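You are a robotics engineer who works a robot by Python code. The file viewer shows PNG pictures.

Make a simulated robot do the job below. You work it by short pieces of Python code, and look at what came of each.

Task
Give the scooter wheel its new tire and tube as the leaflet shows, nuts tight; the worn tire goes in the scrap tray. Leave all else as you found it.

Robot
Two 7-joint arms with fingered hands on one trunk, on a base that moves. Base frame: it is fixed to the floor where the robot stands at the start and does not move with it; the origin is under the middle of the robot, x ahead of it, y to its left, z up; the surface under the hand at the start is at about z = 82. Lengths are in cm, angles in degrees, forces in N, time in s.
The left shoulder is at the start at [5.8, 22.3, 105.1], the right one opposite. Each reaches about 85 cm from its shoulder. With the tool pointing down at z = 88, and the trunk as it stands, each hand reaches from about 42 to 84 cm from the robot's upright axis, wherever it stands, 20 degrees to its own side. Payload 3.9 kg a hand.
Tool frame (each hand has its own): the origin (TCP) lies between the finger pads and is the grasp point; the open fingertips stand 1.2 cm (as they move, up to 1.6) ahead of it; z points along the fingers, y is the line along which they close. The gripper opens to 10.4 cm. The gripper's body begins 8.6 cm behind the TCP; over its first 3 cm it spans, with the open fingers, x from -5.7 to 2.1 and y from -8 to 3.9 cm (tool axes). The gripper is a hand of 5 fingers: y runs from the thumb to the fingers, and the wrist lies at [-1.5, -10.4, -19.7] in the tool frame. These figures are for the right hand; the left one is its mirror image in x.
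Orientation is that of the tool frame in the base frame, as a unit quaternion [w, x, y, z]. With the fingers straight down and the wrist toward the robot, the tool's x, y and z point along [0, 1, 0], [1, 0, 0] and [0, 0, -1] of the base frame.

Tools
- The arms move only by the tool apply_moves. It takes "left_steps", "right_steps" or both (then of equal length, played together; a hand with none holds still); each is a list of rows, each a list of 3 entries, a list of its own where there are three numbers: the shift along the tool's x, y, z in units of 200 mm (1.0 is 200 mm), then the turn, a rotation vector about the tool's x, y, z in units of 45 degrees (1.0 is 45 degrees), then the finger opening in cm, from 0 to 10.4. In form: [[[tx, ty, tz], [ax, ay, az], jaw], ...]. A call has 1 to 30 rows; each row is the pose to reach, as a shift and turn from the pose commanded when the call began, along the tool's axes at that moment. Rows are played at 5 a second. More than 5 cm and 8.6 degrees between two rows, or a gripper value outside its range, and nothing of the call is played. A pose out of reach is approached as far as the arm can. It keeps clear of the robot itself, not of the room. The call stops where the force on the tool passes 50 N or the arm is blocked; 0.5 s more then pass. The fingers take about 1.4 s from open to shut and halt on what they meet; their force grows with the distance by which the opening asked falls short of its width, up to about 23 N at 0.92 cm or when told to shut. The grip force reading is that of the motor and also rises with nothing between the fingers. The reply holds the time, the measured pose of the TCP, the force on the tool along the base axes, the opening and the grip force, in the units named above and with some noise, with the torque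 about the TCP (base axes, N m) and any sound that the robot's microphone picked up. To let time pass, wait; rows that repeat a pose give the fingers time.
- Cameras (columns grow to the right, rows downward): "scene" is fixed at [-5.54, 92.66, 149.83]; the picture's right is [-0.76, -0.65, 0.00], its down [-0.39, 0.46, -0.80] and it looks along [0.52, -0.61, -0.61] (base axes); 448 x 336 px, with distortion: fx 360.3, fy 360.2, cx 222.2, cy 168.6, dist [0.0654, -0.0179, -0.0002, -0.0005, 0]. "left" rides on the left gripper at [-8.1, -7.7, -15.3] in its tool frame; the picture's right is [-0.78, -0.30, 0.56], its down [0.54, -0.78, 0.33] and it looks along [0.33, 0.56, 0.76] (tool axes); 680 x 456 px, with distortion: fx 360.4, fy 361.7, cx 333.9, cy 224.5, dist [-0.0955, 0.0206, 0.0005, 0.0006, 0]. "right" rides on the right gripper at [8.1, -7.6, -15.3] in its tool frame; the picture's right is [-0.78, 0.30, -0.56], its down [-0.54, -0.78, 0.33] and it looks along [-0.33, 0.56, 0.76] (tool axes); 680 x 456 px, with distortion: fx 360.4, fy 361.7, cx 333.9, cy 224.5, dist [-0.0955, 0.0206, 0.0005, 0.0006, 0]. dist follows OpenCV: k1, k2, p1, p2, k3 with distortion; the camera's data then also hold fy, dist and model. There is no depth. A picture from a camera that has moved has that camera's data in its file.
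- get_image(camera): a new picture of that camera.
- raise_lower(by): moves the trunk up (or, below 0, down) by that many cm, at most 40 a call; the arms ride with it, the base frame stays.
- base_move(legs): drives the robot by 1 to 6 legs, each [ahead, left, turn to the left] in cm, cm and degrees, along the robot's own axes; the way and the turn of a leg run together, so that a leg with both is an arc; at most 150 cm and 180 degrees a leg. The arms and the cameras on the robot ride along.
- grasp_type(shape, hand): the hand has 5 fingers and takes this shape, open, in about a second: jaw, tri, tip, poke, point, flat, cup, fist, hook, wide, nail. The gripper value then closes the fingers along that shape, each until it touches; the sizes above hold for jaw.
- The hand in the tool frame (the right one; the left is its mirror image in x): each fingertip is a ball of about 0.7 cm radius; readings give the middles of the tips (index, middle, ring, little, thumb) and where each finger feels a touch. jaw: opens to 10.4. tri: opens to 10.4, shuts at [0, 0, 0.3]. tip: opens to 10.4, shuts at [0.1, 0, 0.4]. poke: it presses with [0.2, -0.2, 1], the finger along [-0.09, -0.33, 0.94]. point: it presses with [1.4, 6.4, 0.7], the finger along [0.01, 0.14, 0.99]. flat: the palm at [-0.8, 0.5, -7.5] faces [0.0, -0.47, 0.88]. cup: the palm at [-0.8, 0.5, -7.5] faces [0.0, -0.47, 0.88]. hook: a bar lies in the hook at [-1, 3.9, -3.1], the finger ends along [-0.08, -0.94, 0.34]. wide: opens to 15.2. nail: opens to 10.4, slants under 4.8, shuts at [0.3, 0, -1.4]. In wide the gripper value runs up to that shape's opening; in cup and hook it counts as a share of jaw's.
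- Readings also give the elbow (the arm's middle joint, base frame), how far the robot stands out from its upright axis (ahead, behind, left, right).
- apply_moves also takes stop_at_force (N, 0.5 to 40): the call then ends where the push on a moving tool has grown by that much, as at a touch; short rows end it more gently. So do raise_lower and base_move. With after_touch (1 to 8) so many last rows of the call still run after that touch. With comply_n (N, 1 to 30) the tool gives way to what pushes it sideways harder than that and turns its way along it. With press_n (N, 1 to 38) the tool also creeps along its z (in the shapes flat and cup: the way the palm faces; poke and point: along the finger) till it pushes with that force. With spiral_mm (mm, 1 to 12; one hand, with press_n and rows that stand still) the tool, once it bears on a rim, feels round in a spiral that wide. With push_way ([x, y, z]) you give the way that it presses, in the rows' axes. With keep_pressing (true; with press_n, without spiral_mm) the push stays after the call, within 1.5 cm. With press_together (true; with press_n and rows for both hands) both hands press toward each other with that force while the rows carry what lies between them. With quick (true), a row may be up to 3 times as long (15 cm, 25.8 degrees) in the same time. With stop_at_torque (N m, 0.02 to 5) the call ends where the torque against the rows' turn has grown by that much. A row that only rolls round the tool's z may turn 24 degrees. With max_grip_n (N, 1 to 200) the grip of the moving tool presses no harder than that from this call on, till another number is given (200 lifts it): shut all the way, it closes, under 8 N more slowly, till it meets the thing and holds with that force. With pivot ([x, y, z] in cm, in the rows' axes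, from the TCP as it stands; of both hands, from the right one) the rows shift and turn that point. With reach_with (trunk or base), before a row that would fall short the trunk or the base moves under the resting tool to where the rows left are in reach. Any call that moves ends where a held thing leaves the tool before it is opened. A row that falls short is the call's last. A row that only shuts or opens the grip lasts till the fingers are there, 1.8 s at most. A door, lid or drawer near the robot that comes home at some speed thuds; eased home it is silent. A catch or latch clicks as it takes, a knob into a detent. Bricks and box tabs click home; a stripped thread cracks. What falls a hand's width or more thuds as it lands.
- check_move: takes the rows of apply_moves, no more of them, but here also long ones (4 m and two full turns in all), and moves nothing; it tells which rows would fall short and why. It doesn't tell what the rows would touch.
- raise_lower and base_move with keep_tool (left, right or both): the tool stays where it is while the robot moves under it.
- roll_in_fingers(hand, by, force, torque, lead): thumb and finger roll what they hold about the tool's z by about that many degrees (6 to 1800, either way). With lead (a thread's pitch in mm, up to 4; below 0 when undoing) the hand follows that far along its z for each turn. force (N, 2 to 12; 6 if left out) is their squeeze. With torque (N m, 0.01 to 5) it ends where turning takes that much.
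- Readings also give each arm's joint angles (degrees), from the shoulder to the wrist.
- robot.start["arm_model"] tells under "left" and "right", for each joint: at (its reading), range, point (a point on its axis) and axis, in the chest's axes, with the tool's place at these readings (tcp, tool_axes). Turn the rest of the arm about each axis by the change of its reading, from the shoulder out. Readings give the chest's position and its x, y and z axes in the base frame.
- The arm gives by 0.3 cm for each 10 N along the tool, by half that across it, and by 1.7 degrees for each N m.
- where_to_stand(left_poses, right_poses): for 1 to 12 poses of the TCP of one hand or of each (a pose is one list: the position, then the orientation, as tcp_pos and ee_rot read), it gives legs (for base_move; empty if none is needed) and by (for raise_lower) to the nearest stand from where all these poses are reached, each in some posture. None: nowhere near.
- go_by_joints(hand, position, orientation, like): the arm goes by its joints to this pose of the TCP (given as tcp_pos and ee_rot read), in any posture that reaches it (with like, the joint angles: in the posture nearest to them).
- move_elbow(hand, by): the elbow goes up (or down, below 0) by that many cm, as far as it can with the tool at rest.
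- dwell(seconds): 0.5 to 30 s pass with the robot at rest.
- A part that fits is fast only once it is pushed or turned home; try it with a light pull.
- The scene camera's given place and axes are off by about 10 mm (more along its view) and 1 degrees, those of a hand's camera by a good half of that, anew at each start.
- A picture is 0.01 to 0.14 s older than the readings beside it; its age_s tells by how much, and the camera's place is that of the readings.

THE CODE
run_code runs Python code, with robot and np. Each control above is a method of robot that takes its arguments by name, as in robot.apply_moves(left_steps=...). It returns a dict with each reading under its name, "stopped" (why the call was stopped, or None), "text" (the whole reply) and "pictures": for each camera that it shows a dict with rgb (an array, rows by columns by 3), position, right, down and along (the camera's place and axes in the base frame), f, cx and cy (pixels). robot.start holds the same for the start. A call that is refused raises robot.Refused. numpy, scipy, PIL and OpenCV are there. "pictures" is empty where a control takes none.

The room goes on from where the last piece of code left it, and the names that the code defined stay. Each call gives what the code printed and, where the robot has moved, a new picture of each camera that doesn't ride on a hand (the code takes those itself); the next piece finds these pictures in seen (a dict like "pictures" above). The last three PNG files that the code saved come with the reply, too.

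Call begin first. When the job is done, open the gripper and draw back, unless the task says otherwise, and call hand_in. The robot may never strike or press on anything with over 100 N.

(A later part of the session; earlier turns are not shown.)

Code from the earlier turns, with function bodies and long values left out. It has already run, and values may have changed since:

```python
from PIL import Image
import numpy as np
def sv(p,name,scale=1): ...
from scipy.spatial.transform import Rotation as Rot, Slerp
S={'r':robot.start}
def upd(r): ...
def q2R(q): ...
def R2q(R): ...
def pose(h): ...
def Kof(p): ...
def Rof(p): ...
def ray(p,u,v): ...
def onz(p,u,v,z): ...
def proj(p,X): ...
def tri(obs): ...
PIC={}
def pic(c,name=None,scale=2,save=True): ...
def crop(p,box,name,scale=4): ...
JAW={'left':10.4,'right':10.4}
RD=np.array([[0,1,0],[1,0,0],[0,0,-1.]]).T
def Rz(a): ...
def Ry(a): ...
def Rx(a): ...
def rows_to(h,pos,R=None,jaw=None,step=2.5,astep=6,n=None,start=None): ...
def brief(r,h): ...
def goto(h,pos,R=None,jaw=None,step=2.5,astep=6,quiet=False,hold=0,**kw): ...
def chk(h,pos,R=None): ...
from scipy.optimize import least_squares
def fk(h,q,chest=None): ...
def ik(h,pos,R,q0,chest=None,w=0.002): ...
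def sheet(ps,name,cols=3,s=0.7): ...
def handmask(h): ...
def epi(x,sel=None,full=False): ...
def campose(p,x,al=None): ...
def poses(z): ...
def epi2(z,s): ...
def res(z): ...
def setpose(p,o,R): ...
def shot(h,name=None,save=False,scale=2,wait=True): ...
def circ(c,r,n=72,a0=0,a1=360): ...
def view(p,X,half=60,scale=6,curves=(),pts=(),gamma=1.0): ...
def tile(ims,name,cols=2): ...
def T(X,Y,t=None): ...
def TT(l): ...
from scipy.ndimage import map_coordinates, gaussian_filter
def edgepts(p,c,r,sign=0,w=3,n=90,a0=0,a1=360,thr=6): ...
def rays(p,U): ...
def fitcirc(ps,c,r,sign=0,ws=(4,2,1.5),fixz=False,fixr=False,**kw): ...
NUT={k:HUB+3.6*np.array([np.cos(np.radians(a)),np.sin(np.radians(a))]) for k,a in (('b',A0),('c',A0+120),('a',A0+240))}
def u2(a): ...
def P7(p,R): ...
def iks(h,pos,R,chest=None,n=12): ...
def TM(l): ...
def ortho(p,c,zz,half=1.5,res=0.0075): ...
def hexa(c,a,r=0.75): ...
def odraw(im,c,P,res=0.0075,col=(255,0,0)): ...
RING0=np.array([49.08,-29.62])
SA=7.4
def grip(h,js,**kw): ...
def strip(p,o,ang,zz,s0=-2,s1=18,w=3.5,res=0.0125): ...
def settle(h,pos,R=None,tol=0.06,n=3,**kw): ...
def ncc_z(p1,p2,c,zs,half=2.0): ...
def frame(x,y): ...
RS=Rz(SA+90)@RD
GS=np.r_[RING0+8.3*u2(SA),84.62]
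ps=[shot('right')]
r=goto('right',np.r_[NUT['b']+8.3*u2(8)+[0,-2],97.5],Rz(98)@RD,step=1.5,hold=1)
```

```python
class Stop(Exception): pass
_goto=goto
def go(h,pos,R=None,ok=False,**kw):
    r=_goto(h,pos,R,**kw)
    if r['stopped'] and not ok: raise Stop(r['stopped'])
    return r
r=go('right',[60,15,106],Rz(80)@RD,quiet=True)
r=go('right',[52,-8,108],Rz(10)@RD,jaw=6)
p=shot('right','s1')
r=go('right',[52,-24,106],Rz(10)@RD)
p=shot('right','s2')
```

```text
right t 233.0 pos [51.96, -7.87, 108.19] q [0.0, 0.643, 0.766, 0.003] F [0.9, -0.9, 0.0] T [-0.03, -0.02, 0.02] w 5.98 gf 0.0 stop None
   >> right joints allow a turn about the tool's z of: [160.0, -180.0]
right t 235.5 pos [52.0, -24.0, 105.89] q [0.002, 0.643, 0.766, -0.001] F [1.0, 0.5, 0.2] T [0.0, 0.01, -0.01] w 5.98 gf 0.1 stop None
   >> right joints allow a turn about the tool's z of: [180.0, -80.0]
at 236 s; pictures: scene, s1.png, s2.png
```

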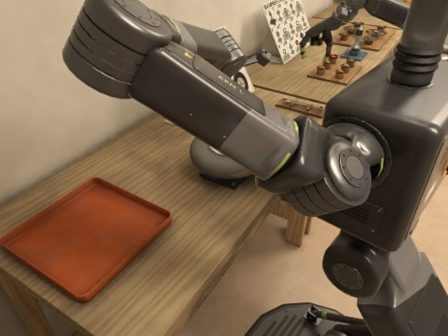

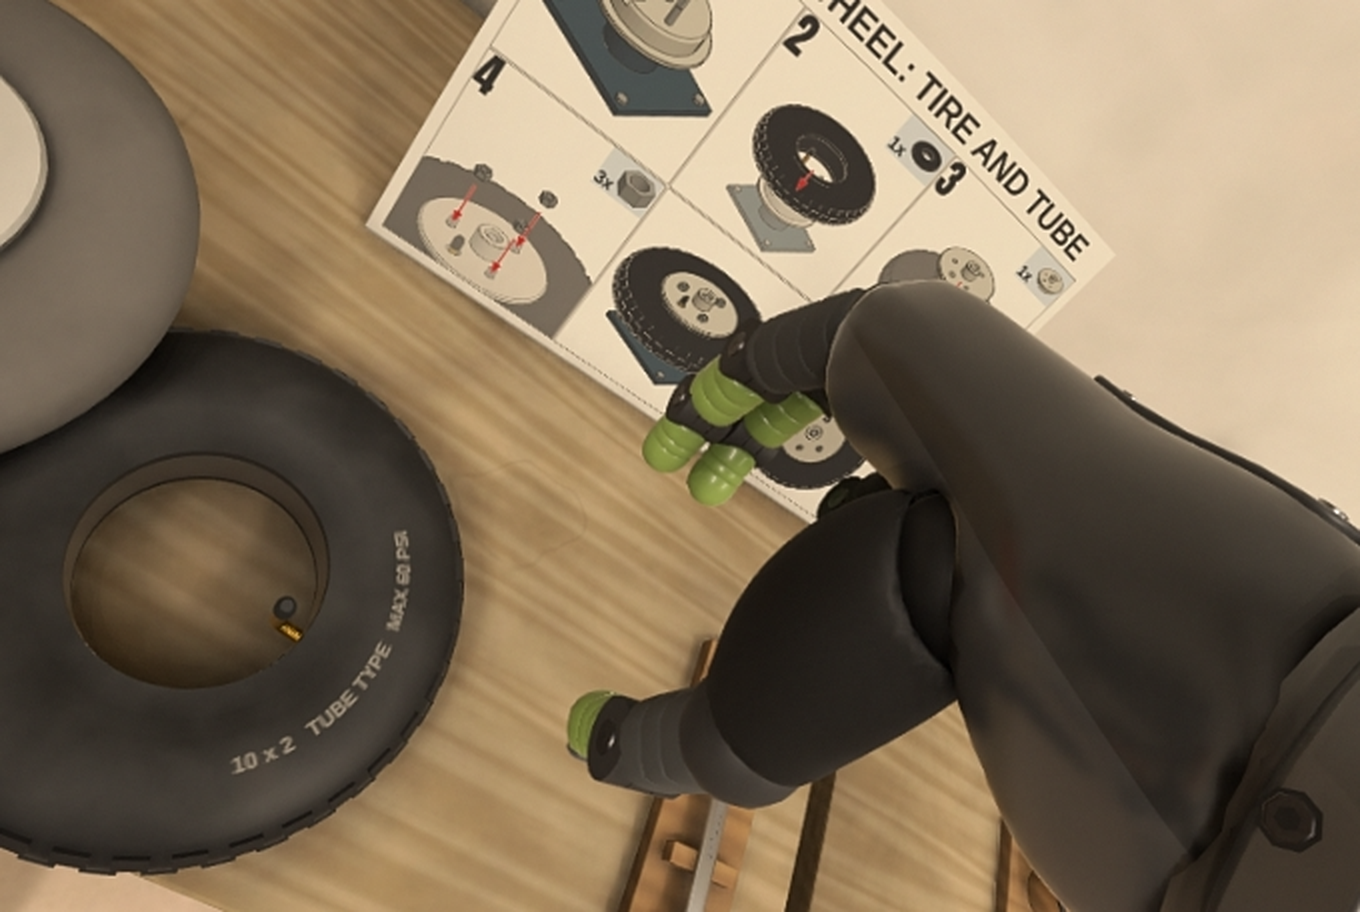

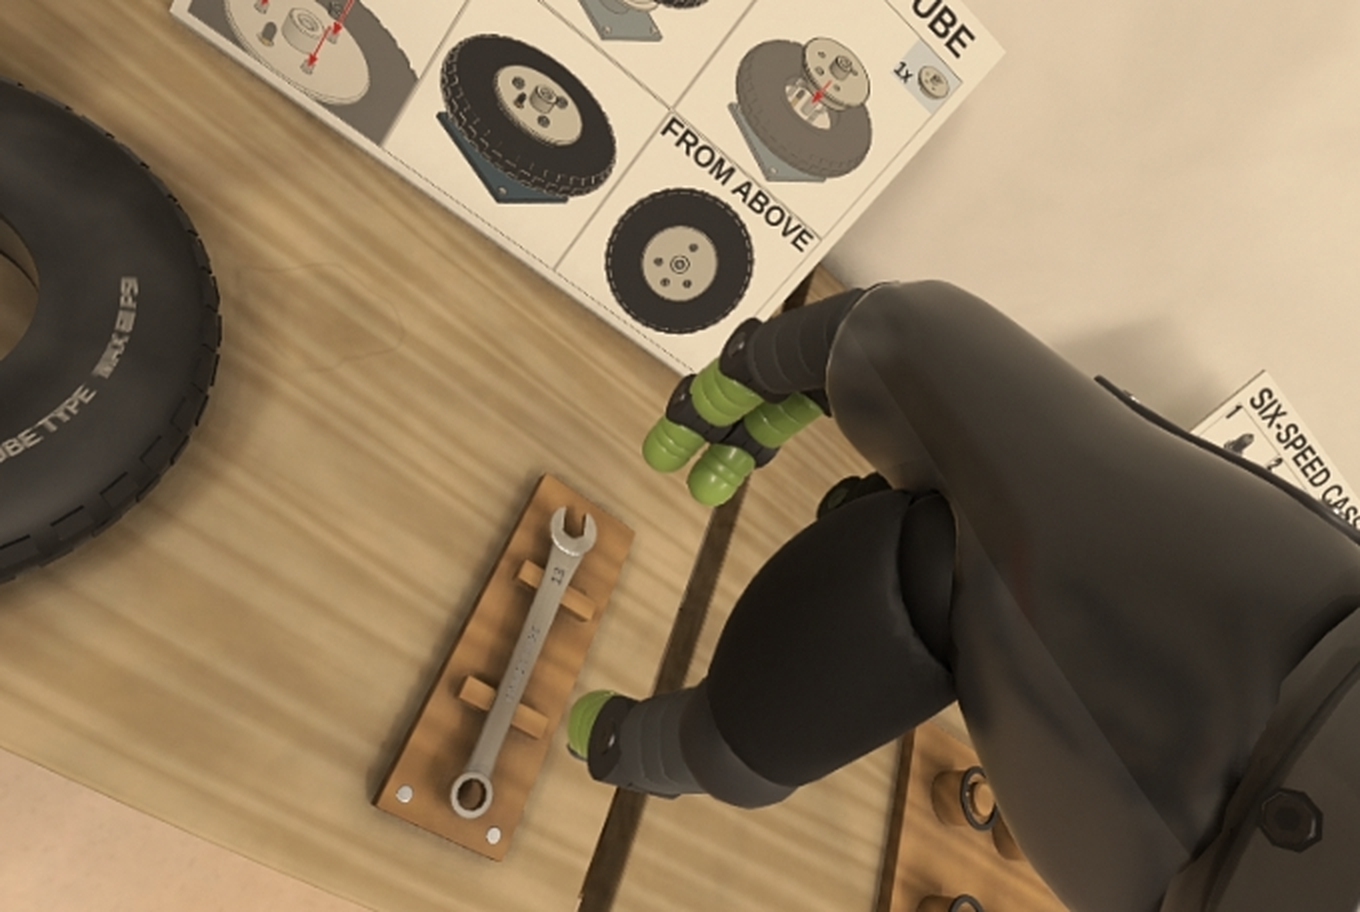

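```python
def base(legs,**kw):
    r=upd(robot.base_move(legs=legs,**kw)); print('base',r['robot x, y, heading'],r['stopped'])
    if r['stopped']: raise Stop(r['stopped'])
    return r
r=go('left',[47,55,112],RD,quiet=True)
print(pose('right')[0],pose('left')[0])
r=go('right',[54,-8,104],Rz(40)@RD,quiet=True)
base([[0,-25,0]])
r=go('right',[56,-29,93],Rz(40)@RD,jaw=2.8); pa=shot('right')
r=go('right',[56,-28.7,90],RS); pb=shot('right')
Image.fromarray(np.vstack([strip(q,RING0,SA,84.82,w=2.2) for q in (pa,pb)])).save('a.png')
```

```text
[ 51.96 -23.99 105.91] [ 46.87  54.92 112.05]
base [7.82, 5.21, -0.1] None
right t 244.5 pos [56.07, -28.97, 93.05] q [-0.001, 0.424, 0.906, 0.0] F [0.7, 0.3, 0.5] T [-0.02, 0.01, -0.01] w 2.74 gf 0.1 stop None
   >> right joints allow a turn about the tool's z of: [180.0, -150.0]
right t 247.4 pos [56.03, -28.84, 90.0] q [0.003, -0.068, 0.998, 0.002] F [0.0, -0.1, 0.1] T [0.02, 0.02, 0.01] w 2.7 gf 0.1 stop None
   >> right joints allow a turn about the tool's z of: [230.0, -90.0]
at 248 s; pictures: scene, a.png
```

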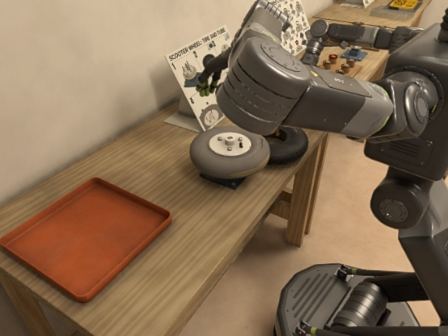

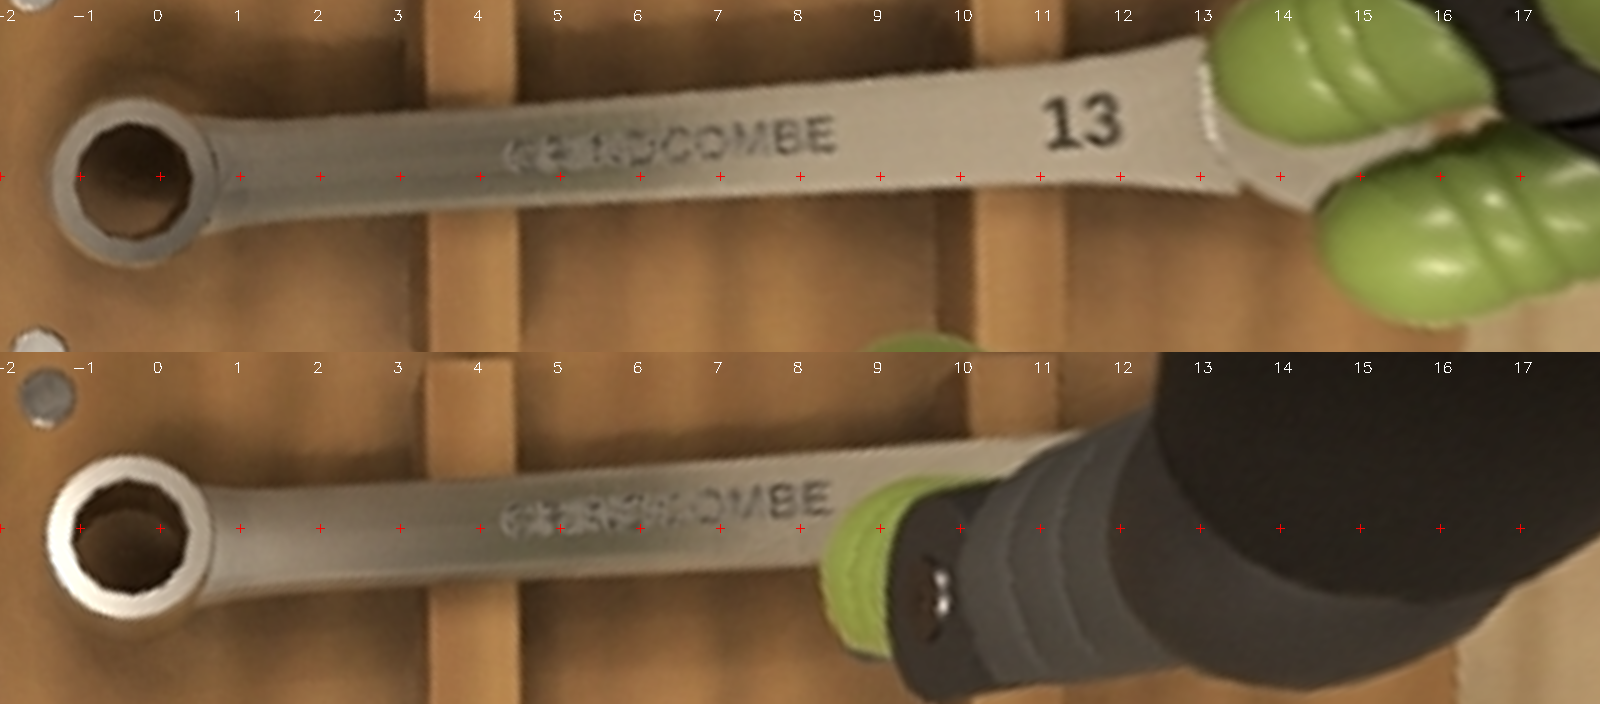

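```python
def circ3(c,n,r,N=72):
    n=np.array(n,float);n/=np.linalg.norm(n);e1=np.cross(n,[0.1,1,0]);e1/=np.linalg.norm(e1);e2=np.cross(n,e1);a=np.linspace(0,2*np.pi,N,endpoint=False)
    return c+r*(np.outer(np.cos(a),e1)+np.outer(np.sin(a),e2))
def edges3(p,C,w=2.5,thr=5,sign=0):
    if 'g' not in p: p['g']=gaussian_filter(p['rgb'].astype(float),(0.5,0.5,0))
    g=p['g'] if p['g'].ndim==2 else p['g'][...,2]
    P=proj(p,C); Pt=np.roll(P,-1,0)-np.roll(P,1,0); Nn=np.c_[Pt[:,1],-Pt[:,0]]; Nn/=np.linalg.norm(Nn,axis=1)[:,None]; Nn*=np.sign(((P-P.mean(0))*Nn).sum(1))[:,None]
    ts=np.arange(-w,w+.01,0.1); out=[]
    for q,nn in zip(P,Nn):
        pr=map_coordinates(g,[q[1]+ts*nn[1],q[0]+ts*nn[0]],order=3,prefilter=False); d=np.gradient(pr)*10
        d=np.abs(d) if sign==0 else d*sign; k=d.argmax()
        if d[k]>thr and 0<k<len(ts)-1: out.append(q+ts[k]*nn)
    return np.array(out)
def fit3(ps,c,r,n=(0,0,1),sign=-1,fixr=True,ws=(5,3,1.5),wn=0.0):
    v=np.r_[c,r,n[0]/n[2],n[1]/n[2]].astype(float); v0=v.copy()
    for w in ws:
        C=circ3(v[:3],[v[4],v[5],1],v[3]); E=[(p['position'],rays(p,edges3(p,C,w,sign=sign))) for p in ps]
        def f(v):
            n=np.array([v[4],v[5],1]);n/=np.linalg.norm(n)
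            return np.r_[np.concatenate([np.linalg.norm(o+d*(((v[:3]-o)@n)/(d@n))[:,None]-v[:3],axis=1)-v[3] for o,d in E]),100*fixr*(v[3]-v0[3]),wn*(v[4:]-v0[4:])]
        s=least_squares(f,v,loss='cauchy',f_scale=0.02); v=s.x
    n=np.array([v[4],v[5],1]);n/=np.linalg.norm(n)
    return v[:3],n,v[3],len(s.fun),np.median(np.abs(s.fun))
Rn=RING0-0.36*u2(SA)-0.1*u2(SA+90)
f=fit3([pa,pb,PIC['s2']],np.r_[Rn,85.0],1.03,fixr=False); print(f)
RR_=f[2]
for q in ps:
    tp,tR=q['tcp']; c0=onz(q,174,203,85.5); c,n,_,k,e=fit3([q],c0,1.02); print(tR.T@(c-tp),tR.T@n,k,e)
```

```text
(array([ 48.732, -29.777,  84.853]), array([0.006, 0.037, 0.999]), np.float64(1.0233433045503983), 210, np.float64(0.016771602931464624))
[ 8.327 -0.192  0.248] [ 0.027 -0.016 -1.   ] 75 0.0010137349587049371
[ 8.254 -0.308 -0.334] [-0.03   0.015 -0.999] 75 0.003482386010038585
[ 8.281 -0.412 -0.1  ] [-0.     0.018 -1.   ] 75 0.003995686633106121
[ 8.241 -0.354 -0.112] [ 0.004  0.015 -1.   ] 75 0.00023393982563590932
[ 8.359 -0.28   0.029] [ 0.014  0.001 -1.   ] 75 0.0035198348646339195
[ 8.359 -0.278  0.104] [ 0.008  0.017 -1.   ] 75 0.0007960515120000178
at 248 s; pictures: none, as the robot has not moved
```

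```python
SA2=SA+3.6; Rn=np.array([48.73,-29.77])
GS=np.r_[Rn+8.3*u2(SA2)+0.2*u2(SA2+90),84.7]; RS2=Rz(SA2+90)@RD
r=go('right',GS+[0,0,2],RS2,hold=2,quiet=True); settle('right',GS+[0,0,1.2],RS2)
r=go('right',GS,RS2,step=0.3,stop_at_force=3,hold=2); settle('right',GS,RS2,tol=0.08)
print(pose('right')[0],GS)
r=grip('right',[0,0,0,0],max_grip_n=5)
p=shot('right','g1')
```

```text
right t 252.5 pos [56.83, -28.02, 84.75] q [0.0, -0.097, 0.995, 0.0] F [-0.3, -0.3, 0.6] T [-0.03, 0.01, 0.01] w 2.7 gf 0.1 stop None
   >> left_mean force: [0.2, -0.16, -0.23]
   >> right_mean force: [-0.14, -0.09, 0.07]
   >> right joints allow a turn about the tool's z of: [240.0, -90.0]
[ 56.83 -28.02  84.75] [ 56.839 -27.99   84.7  ]
right t 254.4 pos [56.82, -28.04, 84.72] q [0.0, -0.097, 0.995, 0.0] F [-0.1, -0.3, 0.2] T [0.03, 0.04, 0.0] w 0.98 gf 5.0 stop None
   >> left_mean force: [-0.08, 0.15, 0.01]
   >> right_mean force: [-0.07, -0.21, -0.03]
   >> right_touch: [[0.87, 0.67, 0.39], [-0.86, 0.66, 0.41], -, -, [0.0, -0.68, 0.31]]
   >> right joints allow a turn about the tool's z of: [240.0, -90.0]
   tips [[0.95, 1.23, 0.4], [-0.99, 1.21, 0.34], [-2.52, -0.66, -6.3], [-3.57, -0.83, -6.86], [-0.04, -1.34, 0.22]]
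at 255 s; pictures: scene, g1.png
```

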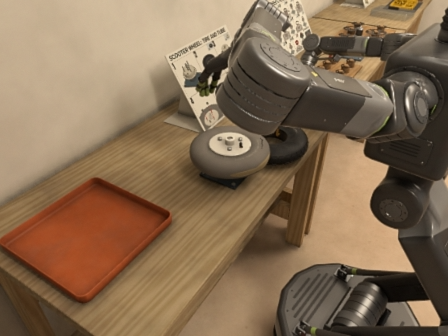

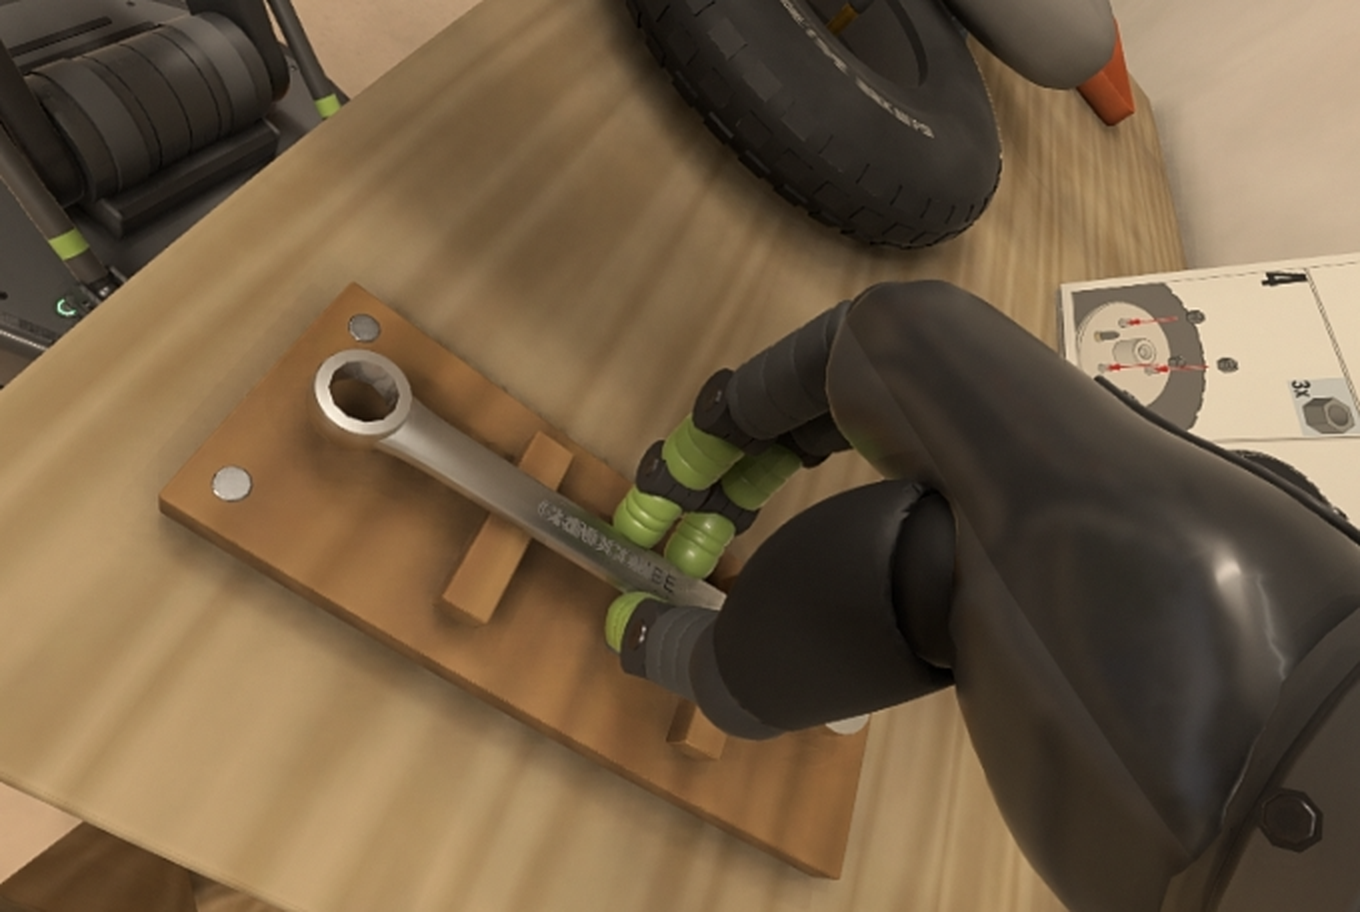

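```python
r=grip('right',[0,0,0],max_grip_n=9)
r=go('right',GS+[0,0,0.8],None,step=0.3,hold=1)
def ringtool(q,guess=(8.3,0,0)):
    tp,tR=q['tcp']; c,n,_,k,e=fit3([q],tp+tR@np.array(guess),1.02,n=-tR[:,2],ws=(7,3,1.5)); return tR.T@(c-tp),tR.T@n,k,round(e,4)
for i in range(3):
    q=shot('right'); print(ringtool(q),S['r']['right_touch'],S['r']['right_gripper_width']); 
    if i<2: upd(robot.dwell(seconds=5))
```

```text
right t 255.6 pos [56.82, -28.04, 84.7] q [0.0, -0.097, 0.995, 0.0] F [0.0, 0.3, -1.7] T [-0.01, 0.01, 0.03] w 1.01 gf 8.5 stop None
   >> left_mean force: [-0.39, -0.04, 0.14]
   >> right_mean force: [-0.07, -0.1, 0.07]
   >> right_touch: [[0.79, 0.73, 0.42], [-0.79, 0.73, 0.32], -, -, [-0.04, -0.7, 0.34]]
   >> right joints allow a turn about the tool's z of: [240.0, -90.0]
   tips [[0.8, 1.18, 0.42], [-0.71, 1.2, 0.31], [-2.46, -0.43, -6.45], [-3.72, -0.56, -7.06], [0.02, -1.2, 0.32]]
right t 256.6 pos [56.83, -27.95, 85.51] q [-0.001, -0.097, 0.995, 0.0] F [-0.1, 0.7, -0.5] T [-0.02, 0.02, -0.01] w 1.0 gf 9.2 stop None
   >> right_touch: [[0.77, 0.65, 0.37], [-0.75, 0.67, 0.26], -, -, [-0.01, -0.72, 0.31]]
   >> right joints allow a turn about the tool's z of: [240.0, -90.0]
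(array([ 8.26 ,  0.183, -0.063]), array([ 0.02 ,  0.021, -1.   ]), 75, np.float64(0.0038)) [[0.86, 0.65, 0.4], [-0.82, 0.77, 0.38], None, None, [0.03, -0.74, 0.27]] 1.0
(array([ 8.233,  0.131, -0.151]), array([ 0.011,  0.041, -0.999]), 75, np.float64(0.0041)) [[0.92, 0.74, 0.42], [-0.91, 0.66, 0.45], None, None, [0.01, -0.71, 0.34]] 0.96
(array([ 8.205, -0.142, -0.488]), array([-0.03 , -0.006, -1.   ]), 75, np.float64(0.0038)) [[0.86, 0.61, 0.34], [-0.91, 0.54, 0.37], None, None, [0.0, -0.74, 0.38]] 0.95
at 268 s; pictures: scene
```

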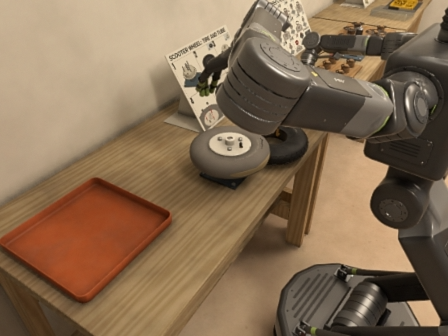

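```python
for i in range(10):
    q=shot('right'); c,n,k,e=ringtool(q); print(S['r']['time'],c,n,proj(q,q['tcp'][0]+q['tcp'][1]@c)[0].round(1),S['r']['right_gripper_force'],S['r']['right_gripper_width'])
    if i>=5: upd(robot.dwell(seconds=3))
```

```text
268.6 [ 8.204 -0.136 -0.477] [-0.033 -0.007 -0.999] [180.8 197.5] 9.0 0.95
269.2 [ 8.204 -0.131 -0.467] [-0.033 -0.009 -0.999] [180.8 197.5] 9.2 0.95
269.7 [ 8.204 -0.133 -0.472] [-0.033 -0.008 -0.999] [180.8 197.5] 9.0 0.95
270.2 [ 8.204 -0.131 -0.468] [-0.032 -0.009 -0.999] [180.8 197.5] 9.4 0.95
270.7 [ 8.204 -0.132 -0.469] [-0.032 -0.009 -0.999] [180.8 197.5] 9.2 0.95
271.2 [ 8.205 -0.129 -0.464] [-0.033 -0.009 -0.999] [180.8 197.5] 9.3 0.95
274.7 [ 8.241 -0.01  -0.504] [-0.033 -0.015 -0.999] [181.7 194.6] 8.6 0.99
278.2 [8.258 0.273 0.022] [ 0.024 -0.015 -1.   ] [181.9 194.5] 8.4 0.92
281.7 [ 8.236  0.019 -0.097] [ 0.011 -0.003 -1.   ] [180. 198.] 9.3 0.89
285.2 [ 8.26   0.125 -0.106] [ 0.01  -0.004 -1.   ] [180.8 195.8] 8.8 0.89
at 288 s; pictures: scene
```

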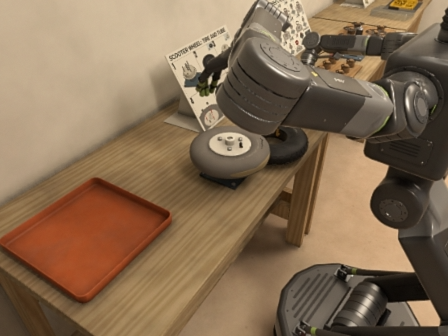

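```python
r=go('right',[57,-27,99],RS,step=1.2,hold=1)
assert pose('right')[0][2]>98 and r['right_gripper_width']>0.6
base([[0,25,0]])
assert S['r']['right_gripper_width']>0.6
r=go('right',np.r_[NUT['b']+8.25*u2(8),99],Rz(98)@RD,step=1.5,hold=1); print(r['right_joint angles'])
r=go('right',np.r_[NUT['b']+8.25*u2(8),95.2],Rz(98)@RD,step=1,hold=1,stop_at_force=4)
r=go('left',[46,39,100],Rz(-10)@RD,hold=1); print(r['left_joint angles'])
pl=shot('left','pl'); pr=shot('right','pr')
```

```text
right t 291.0 pos [56.93, -27.06, 99.08] q [0.0, -0.061, 0.998, -0.002] F [-0.6, 0.6, -1.1] T [-0.03, -0.01, 0.0] w 0.89 gf 8.7 stop None
   >> right_touch: [[0.89, 0.58, 0.39], [-0.97, 0.53, 0.26], -, -, [-0.01, -0.74, 0.35]]
   >> right joints allow a turn about the tool's z of: [250.0, -100.0]
base [8.09, 30.45, -0.2] None
right t 298.3 pos [63.86, 23.93, 99.03] q [-0.001, -0.072, 0.997, -0.001] F [0.9, 1.3, -0.8] T [-0.01, 0.01, 0.0] w 0.9 gf 9.2 stop None
   >> right_touch: [[0.88, 0.71, 0.36], [-0.98, 0.72, 0.43], -, -, [0.05, -0.65, 0.28]]
   >> right joints allow a turn about the tool's z of: [210.0, -30.0]
[80.5, 19.9, -66.8, 57.6, 103.7, -83.6, -63.3]
right t 300.4 pos [63.99, 23.93, 95.14] q [0.002, -0.068, 0.998, 0.001] F [0.4, 0.1, -0.6] T [0.0, 0.03, 0.01] w 1.0 gf 8.6 stop None
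   >> right_touch: [[0.91, 0.58, 0.31], [-0.89, 0.65, 0.3], -, -, [-0.03, -0.68, 0.3]]
   >> right joints allow a turn about the tool's z of: [210.0, -30.0]
left t 303.6 pos [45.97, 38.77, 99.88] q [0.002, 0.766, 0.643, -0.001] F [-0.2, 0.3, 0.0] T [0.02, -0.03, 0.01] w 10.38 gf 0.1 stop None
   >> right_touch: [[0.74, 0.57, 0.33], [-0.84, 0.57, 0.32], -, -, [-0.06, -0.71, 0.32]]
   >> left joints allow a turn about the tool's z of: [40.0, -10.0]
[-57.6, 146.6, 57.6, 135.0, 57.8, -63.7, 101.5]
at 305 s; pictures: scene, pl.png, pr.png
```

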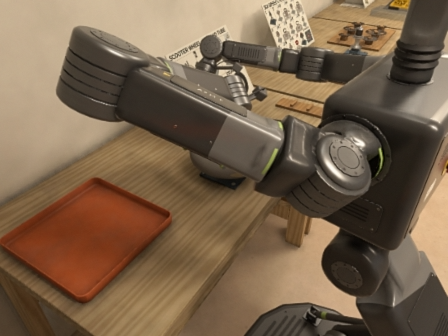

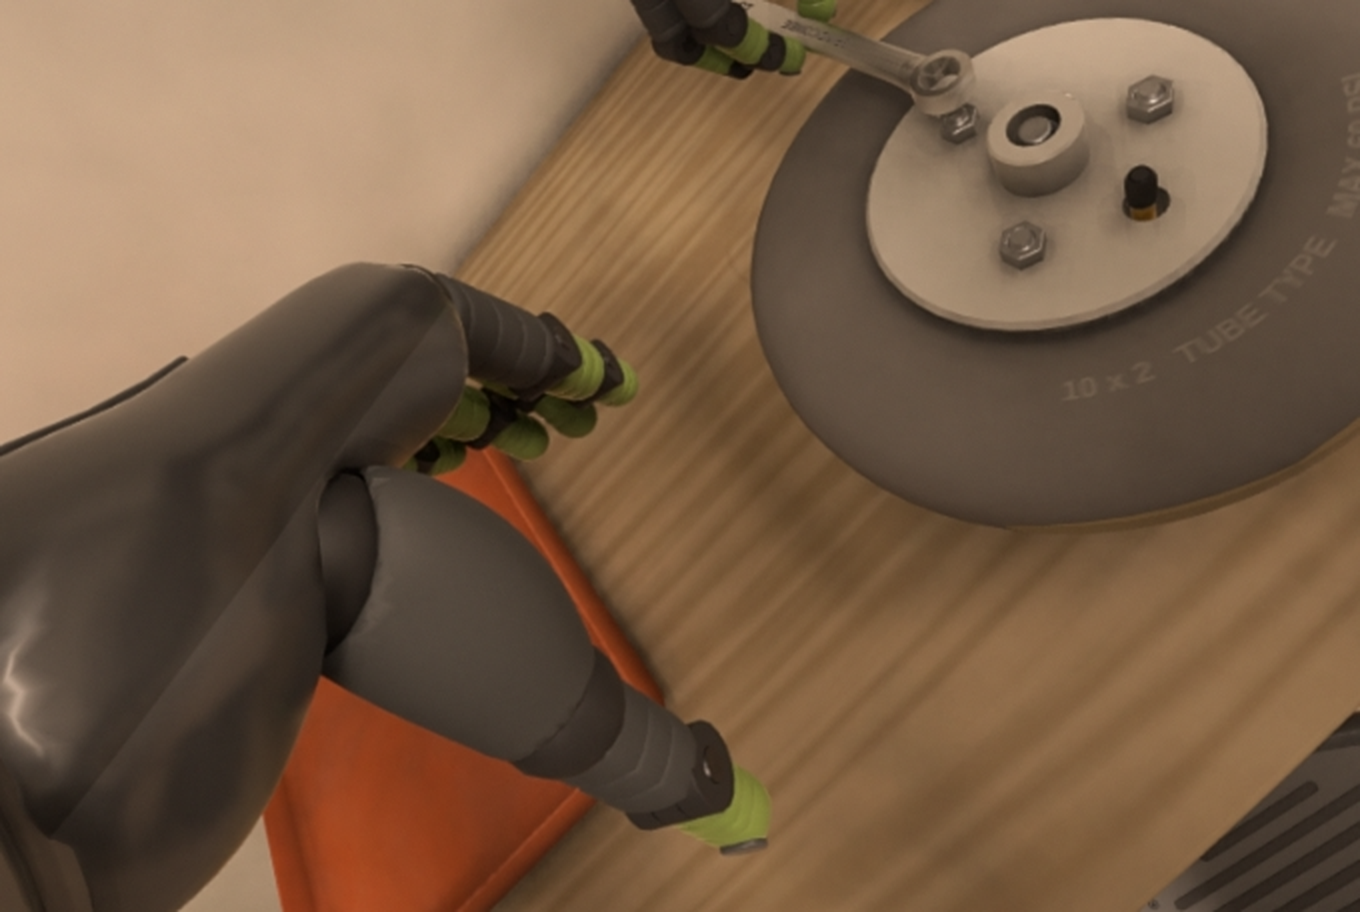

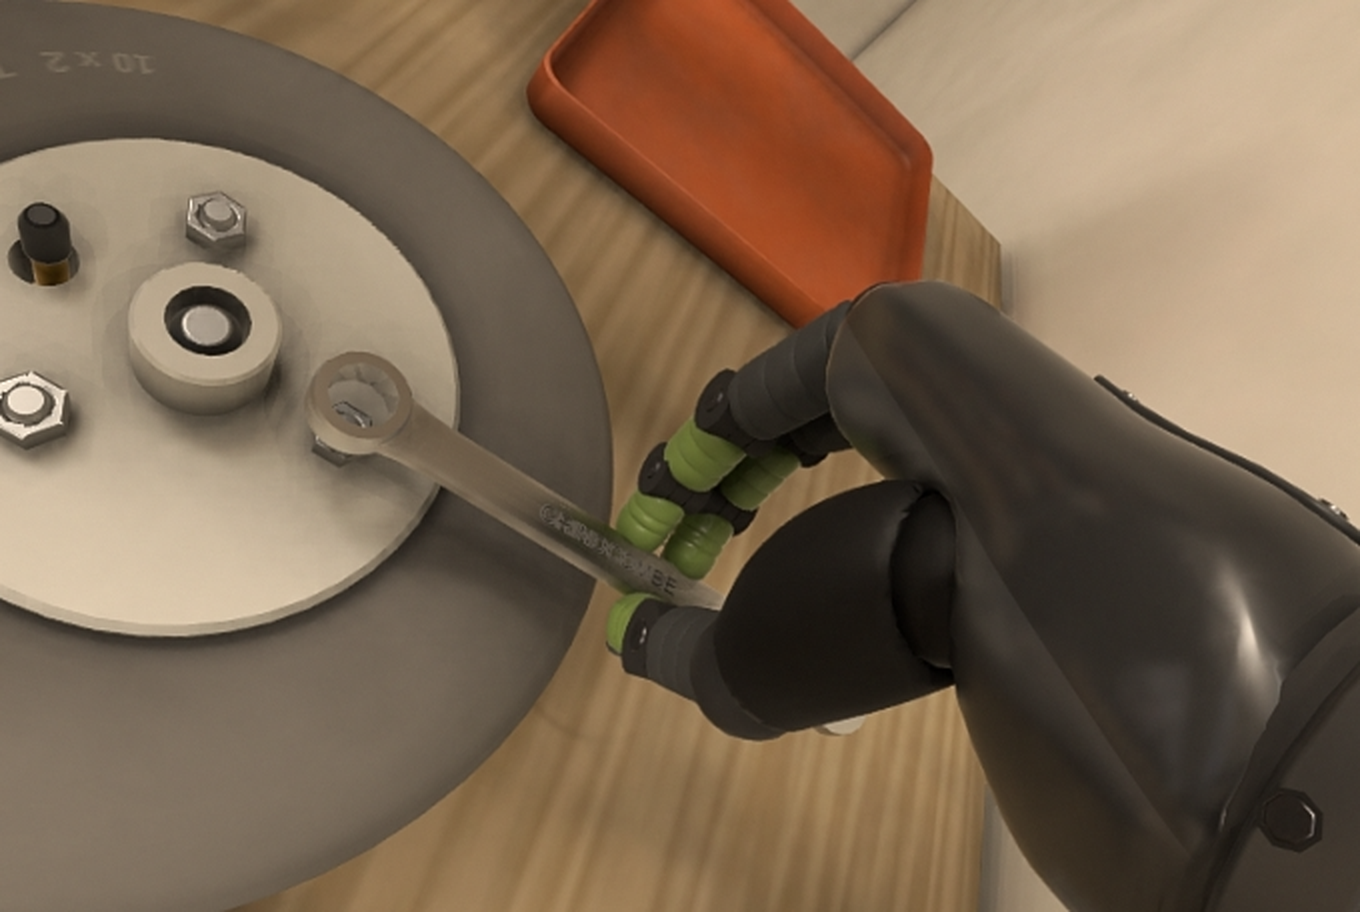

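```python
BOSS=np.array([52.305,22.312,94.257])
def register(p,c=None,r=0.835,sign=1):
    c=BOSS if c is None else c
    v,k,e=fitcirc([p],c,r,sign,ws=(5,2,1.5),fixz=True,fixr=True)
    d=np.r_[c[:2]-v[:2],0]; p['position']=p['position']+d; p['reg']=d
    return d,k,round(e,3)
print(register(pl),register(pr))
def ringview(ps,c,name='a.png',half=40,scale=8,extra=()):
    tile([view(q,c,half=half,scale=scale,curves=[circ(c,1.02),circ(c-[0,0,0.8],1.02)]+list(extra)) for q in ps],name,2)
X,e=tri([(pl,943/2-.25,72/2-.25),(pr,361/2-.25,394/2-.25)]); print(X,e,X[:2]-NUT['b'])
def hex3(k,a=8,zz=93.1): return np.c_[hexa(NUT[k],a),np.full(6,zz)]
ringview([pl,pr],X,extra=[hex3('b')])
```

```text
(array([ 0.063, -0.042,  0.   ]), 92, np.float64(0.006)) (array([-0.063,  0.09 ,  0.   ]), 92, np.float64(0.009))
[55.813 22.712 95.295] [0.01, 0.01] [-0.051 -0.105]
at 305 s; pictures: a.png
```

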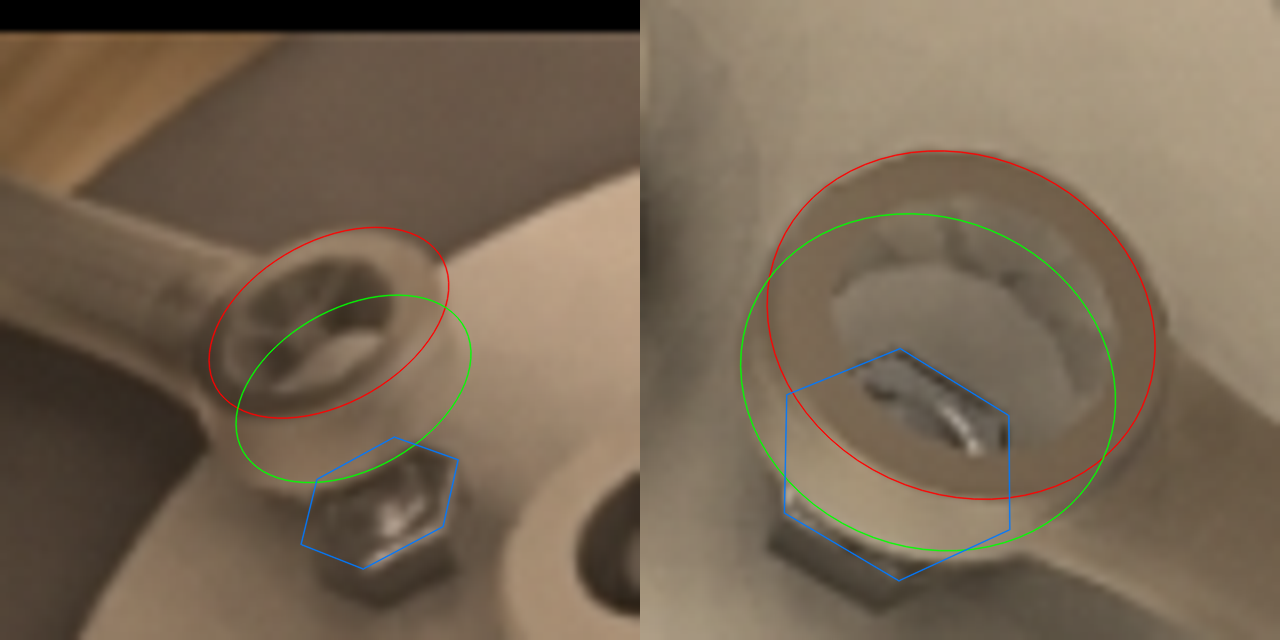

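```python
def rel(h,d,yaw=0,about=None,n=None,hold=1,step=0.3,astep=2.0,ok=False,quiet=True,**kw):
    """relative move from the commanded pose: shift d (base), yaw about vertical through 'about' (base xy)"""
    p0,R0=pose(h); d=np.array(d,float)
    about=p0 if about is None else np.r_[about[:2],p0[2]]
    n=n or max(1,int(np.ceil(max(np.linalg.norm(d)/step,abs(yaw)/astep))))
    rows=[]
    for k in range(1,n+1):
        Q=Rz(yaw*k/n); pk=about+Q@(p0-about)+d*k/n
        rows.append([list(R0.T@(pk-p0)/20),list(R0.T@np.array([0,0,yaw*k/n])/45),float(JAW[h])])
    rows+= [rows[-1]]*hold
    r=upd(robot.apply_moves(**{h+'_steps':rows},**kw))
    if not quiet or r['stopped']: brief(r,h)
    if r['stopped'] and not ok: raise Stop(r['stopped'])
    return r
def both():
    a=shot('left'); b=shot('right',wait=False); register(a); register(b); return a,b
def ringfit(ps,c):
    # template fit of outer (top), inner (top) edges, position only
    best=None
    for q in ps:
        if 'gr' not in q:
            g=gaussian_filter(q['rgb'].astype(float),(0.7,0.7,0)); q['gr']=(np.gradient(g,axis=1),np.gradient(g,axis=0))
    def score(c):
        s=0
        for q in ps:
            for r_ in (1.02,0.75):
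                P=proj(q,circ(c,r_,48)); Pt=np.roll(P,-1,0)-np.roll(P,1,0); Nn=np.c_[Pt[:,1],-Pt[:,0]]; Nn/=np.linalg.norm(Nn,axis=1)[:,None]
                v=[map_coordinates(q['gr'][0][...,k],P.T[::-1],order=1)*Nn[:,0]+map_coordinates(q['gr'][1][...,k],P.T[::-1],order=1)*Nn[:,1] for k in (0,2)]
                s+=np.sqrt(np.hypot(*v)+0.5).mean()
        return s
    from scipy.optimize import minimize
    res=[minimize(lambda c:-score(c),np.array(c)+o,method='Nelder-Mead',options=dict(xatol=0.005,fatol=1e-3,initial_simplex=np.array(c)+o+np.r_[np.zeros((1,3)),0.08*np.eye(3)])) for o in ([0,0,0],[0,0,.2],[0,0,-.2],[.12,0,0],[-.12,0,0],[0,.12,0],[0,-.12,0])]
    b=min(res,key=lambda s:s.fun); return b.x,round(-b.fun,2)
print(ringfit([pl,pr],X))
r=rel('right',[0.02,0.12,-1.05],step=0.25,quiet=False)
pl,pr=both()
tp,tR=pr['tcp']; X,sc=ringfit([pl,pr],np.r_[NUT['b'],94.2]); print(X,sc,X[:2]-NUT['b'],tR.T@(X-tp))
ringview([pl,pr],X,extra=[hex3('b')])
```

```text
(array([55.88 , 22.773, 95.295]), np.float64(13.38))
right t 305.9 pos [64.02, 24.02, 94.29] q [0.004, -0.068, 0.998, 0.003] F [0.1, 0.5, -0.5] T [0.0, -0.03, 0.0] w 1.02 gf 8.7 stop None
   >> right_touch: [[0.86, 0.62, 0.21], [-0.76, 0.64, 0.41], -, -, [-0.03, -0.69, 0.31]]
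   >> right joints allow a turn about the tool's z of: [210.0, -30.0]
[55.875 22.744 94.69 ] 14.26 [ 0.011 -0.073] [ 8.229 -0.158 -0.48 ]
at 306 s; pictures: scene, a.png
```

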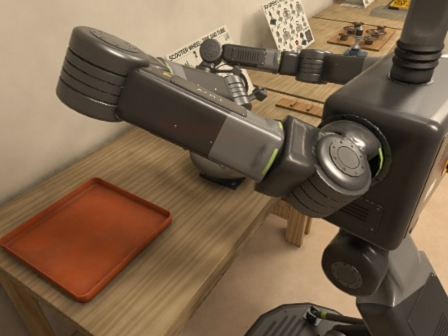

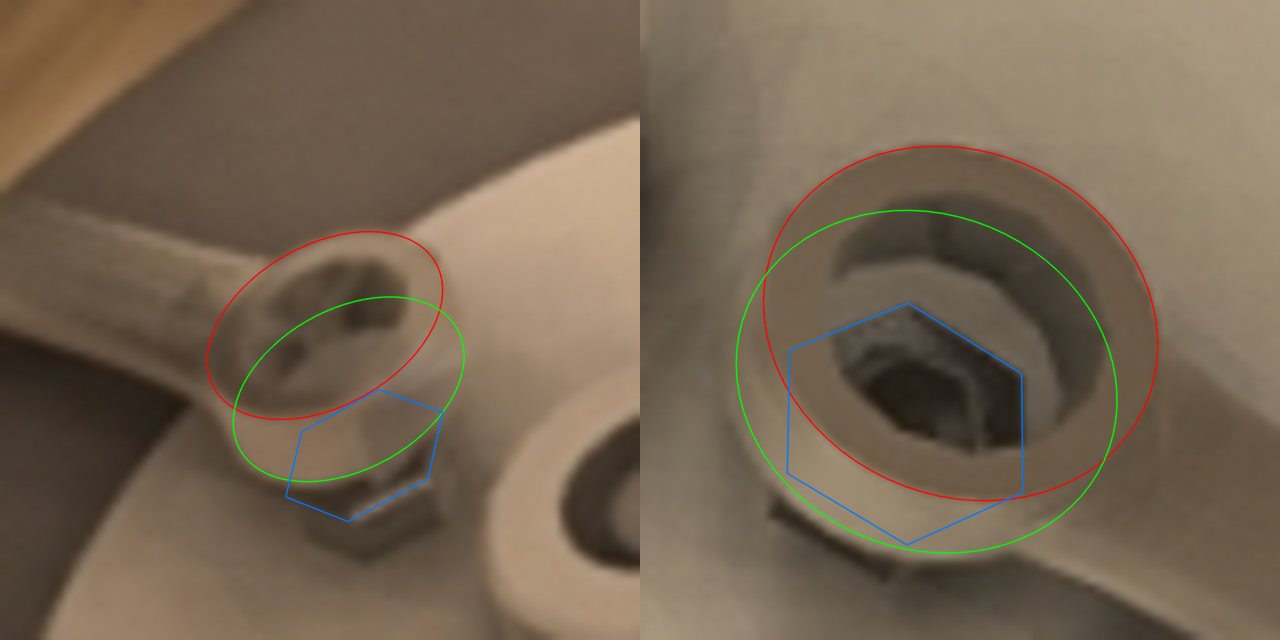

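```python
def ringnow(k,zg):
    global pl,pr
    pl,pr=both(); tp,tR=pr['tcp']
    X,sc=ringfit([pl,pr],np.r_[NUT[k],zg]); r=S['r']
    print('ring',X,sc,'off',X[:2]-NUT[k],'tool',tR.T@(X-tp),'tcp z',tp[2],'F',r['right_mean force'],'T',r['right_wrist_torque'],'w',r['right_gripper_width'])
    return X
for dz in (-0.45,-0.3,-0.3):
    rel('right',np.r_[NUT['b']-X[:2],dz],step=0.2)
    X=ringnow('b',X[2]+dz)
ringview([pl,pr],X,extra=[hex3('b')])
```

```text
ring [55.774 23.054 94.011] 15.43 off [-0.09   0.237] tool [ 8.274  0.049 -0.35 ] tcp z 93.73 F [-0.21, 0.44, -0.84] T [-0.02, -0.02, 0.03] w 1.06
ring [55.887 22.793 93.688] 15.42 off [ 0.023 -0.024] tool [ 8.256  0.014 -0.257] tcp z 93.5 F [-0.15, -0.04, -0.52] T [-0.04, 0.01, -0.03] w 1.06
ring [55.869 22.894 93.566] 15.23 off [0.004 0.077] tool [ 8.208  0.192 -0.483] tcp z 93.15 F [1.04, 0.25, -0.16] T [0.01, -0.02, -0.01] w 1.07
at 310 s; pictures: scene, a.png
```

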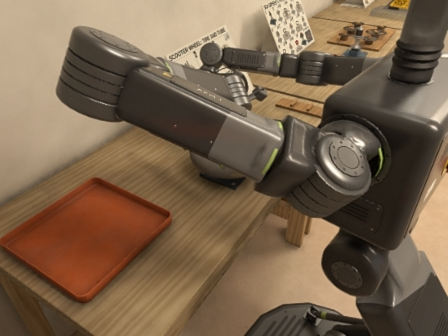

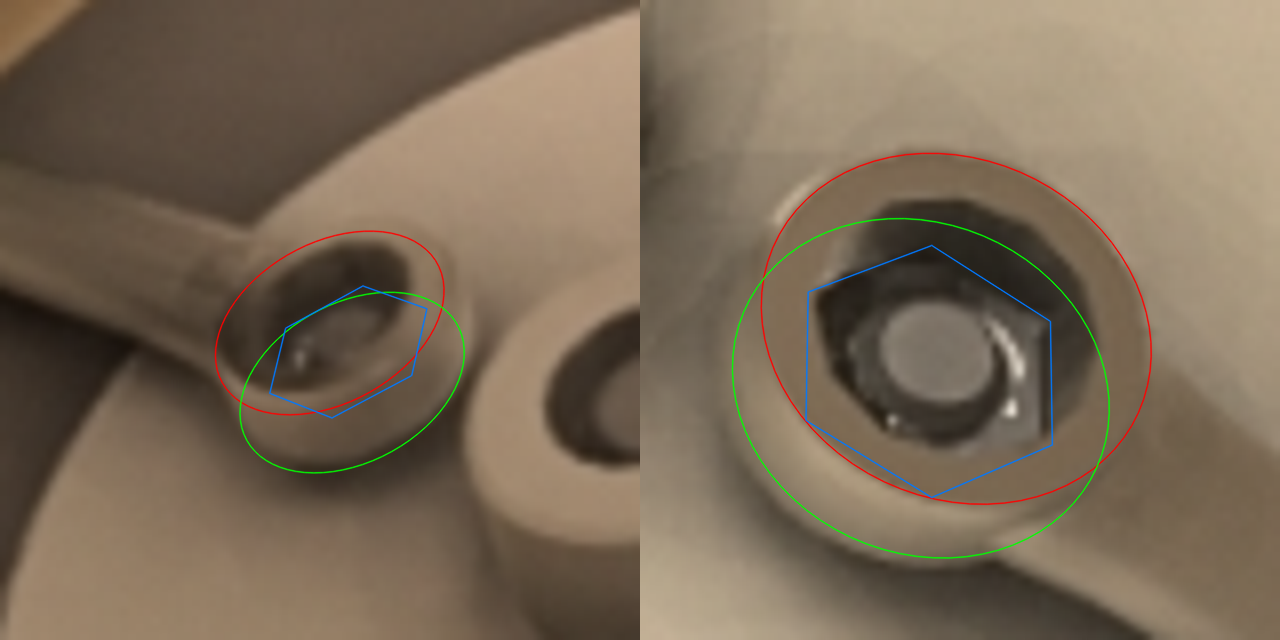

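```python
def path(h,pts,about=None,ok=False,quiet=True,**kw):
    """pts: list of (dx,dy,dz,yaw[,pitch]) relative to the commanded pose"""
    p0,R0=pose(h); about=p0 if about is None else np.r_[about[:2],p0[2]]
    rows=[]
    for q in pts:
        Q=Rz(q[3]); pk=about+Q@(p0-about)+np.array(q[:3]); Rk=Q@R0@(Ry(q[4]) if len(q)>4 else np.eye(3))
        rows.append([list(R0.T@(pk-p0)/20),list(Rot.from_matrix(R0.T@Rk).as_rotvec(degrees=True)/45),float(JAW[h])])
    r=upd(robot.apply_moves(**{h+'_steps':rows},**kw))
    if not quiet or r['stopped']: brief(r,h)
    if r['stopped'] and not ok: raise Stop(r['stopped'])
    return r
# tool +y rotation by negative angle dips the ring (x toward +z)
path('right',[(0.05,0,0.05,-1.5,-1),(0.1,-.05,0.1,-2,-2),(0.1,-.05,0.1,0,-3),(0.05,-.05,0.1,2,-3),(0.05,-.05,0.1,0,-3),(0.05,-.05,0.1,0,-3)],NUT['b'])
X=ringnow('b',93.45)
ringview([pl,pr],X,extra=[hex3('b')]); sv(pr,'b.png',2)
```

```text
ring [55.873 22.792 93.378] 15.19 off [ 0.009 -0.025] tool [ 8.327  0.153 -0.682] tcp z 93.15 F [-0.57, 0.21, -0.87] T [0.02, -0.02, 0.01] w 1.06
at 312 s; pictures: scene, a.png, b.png
```

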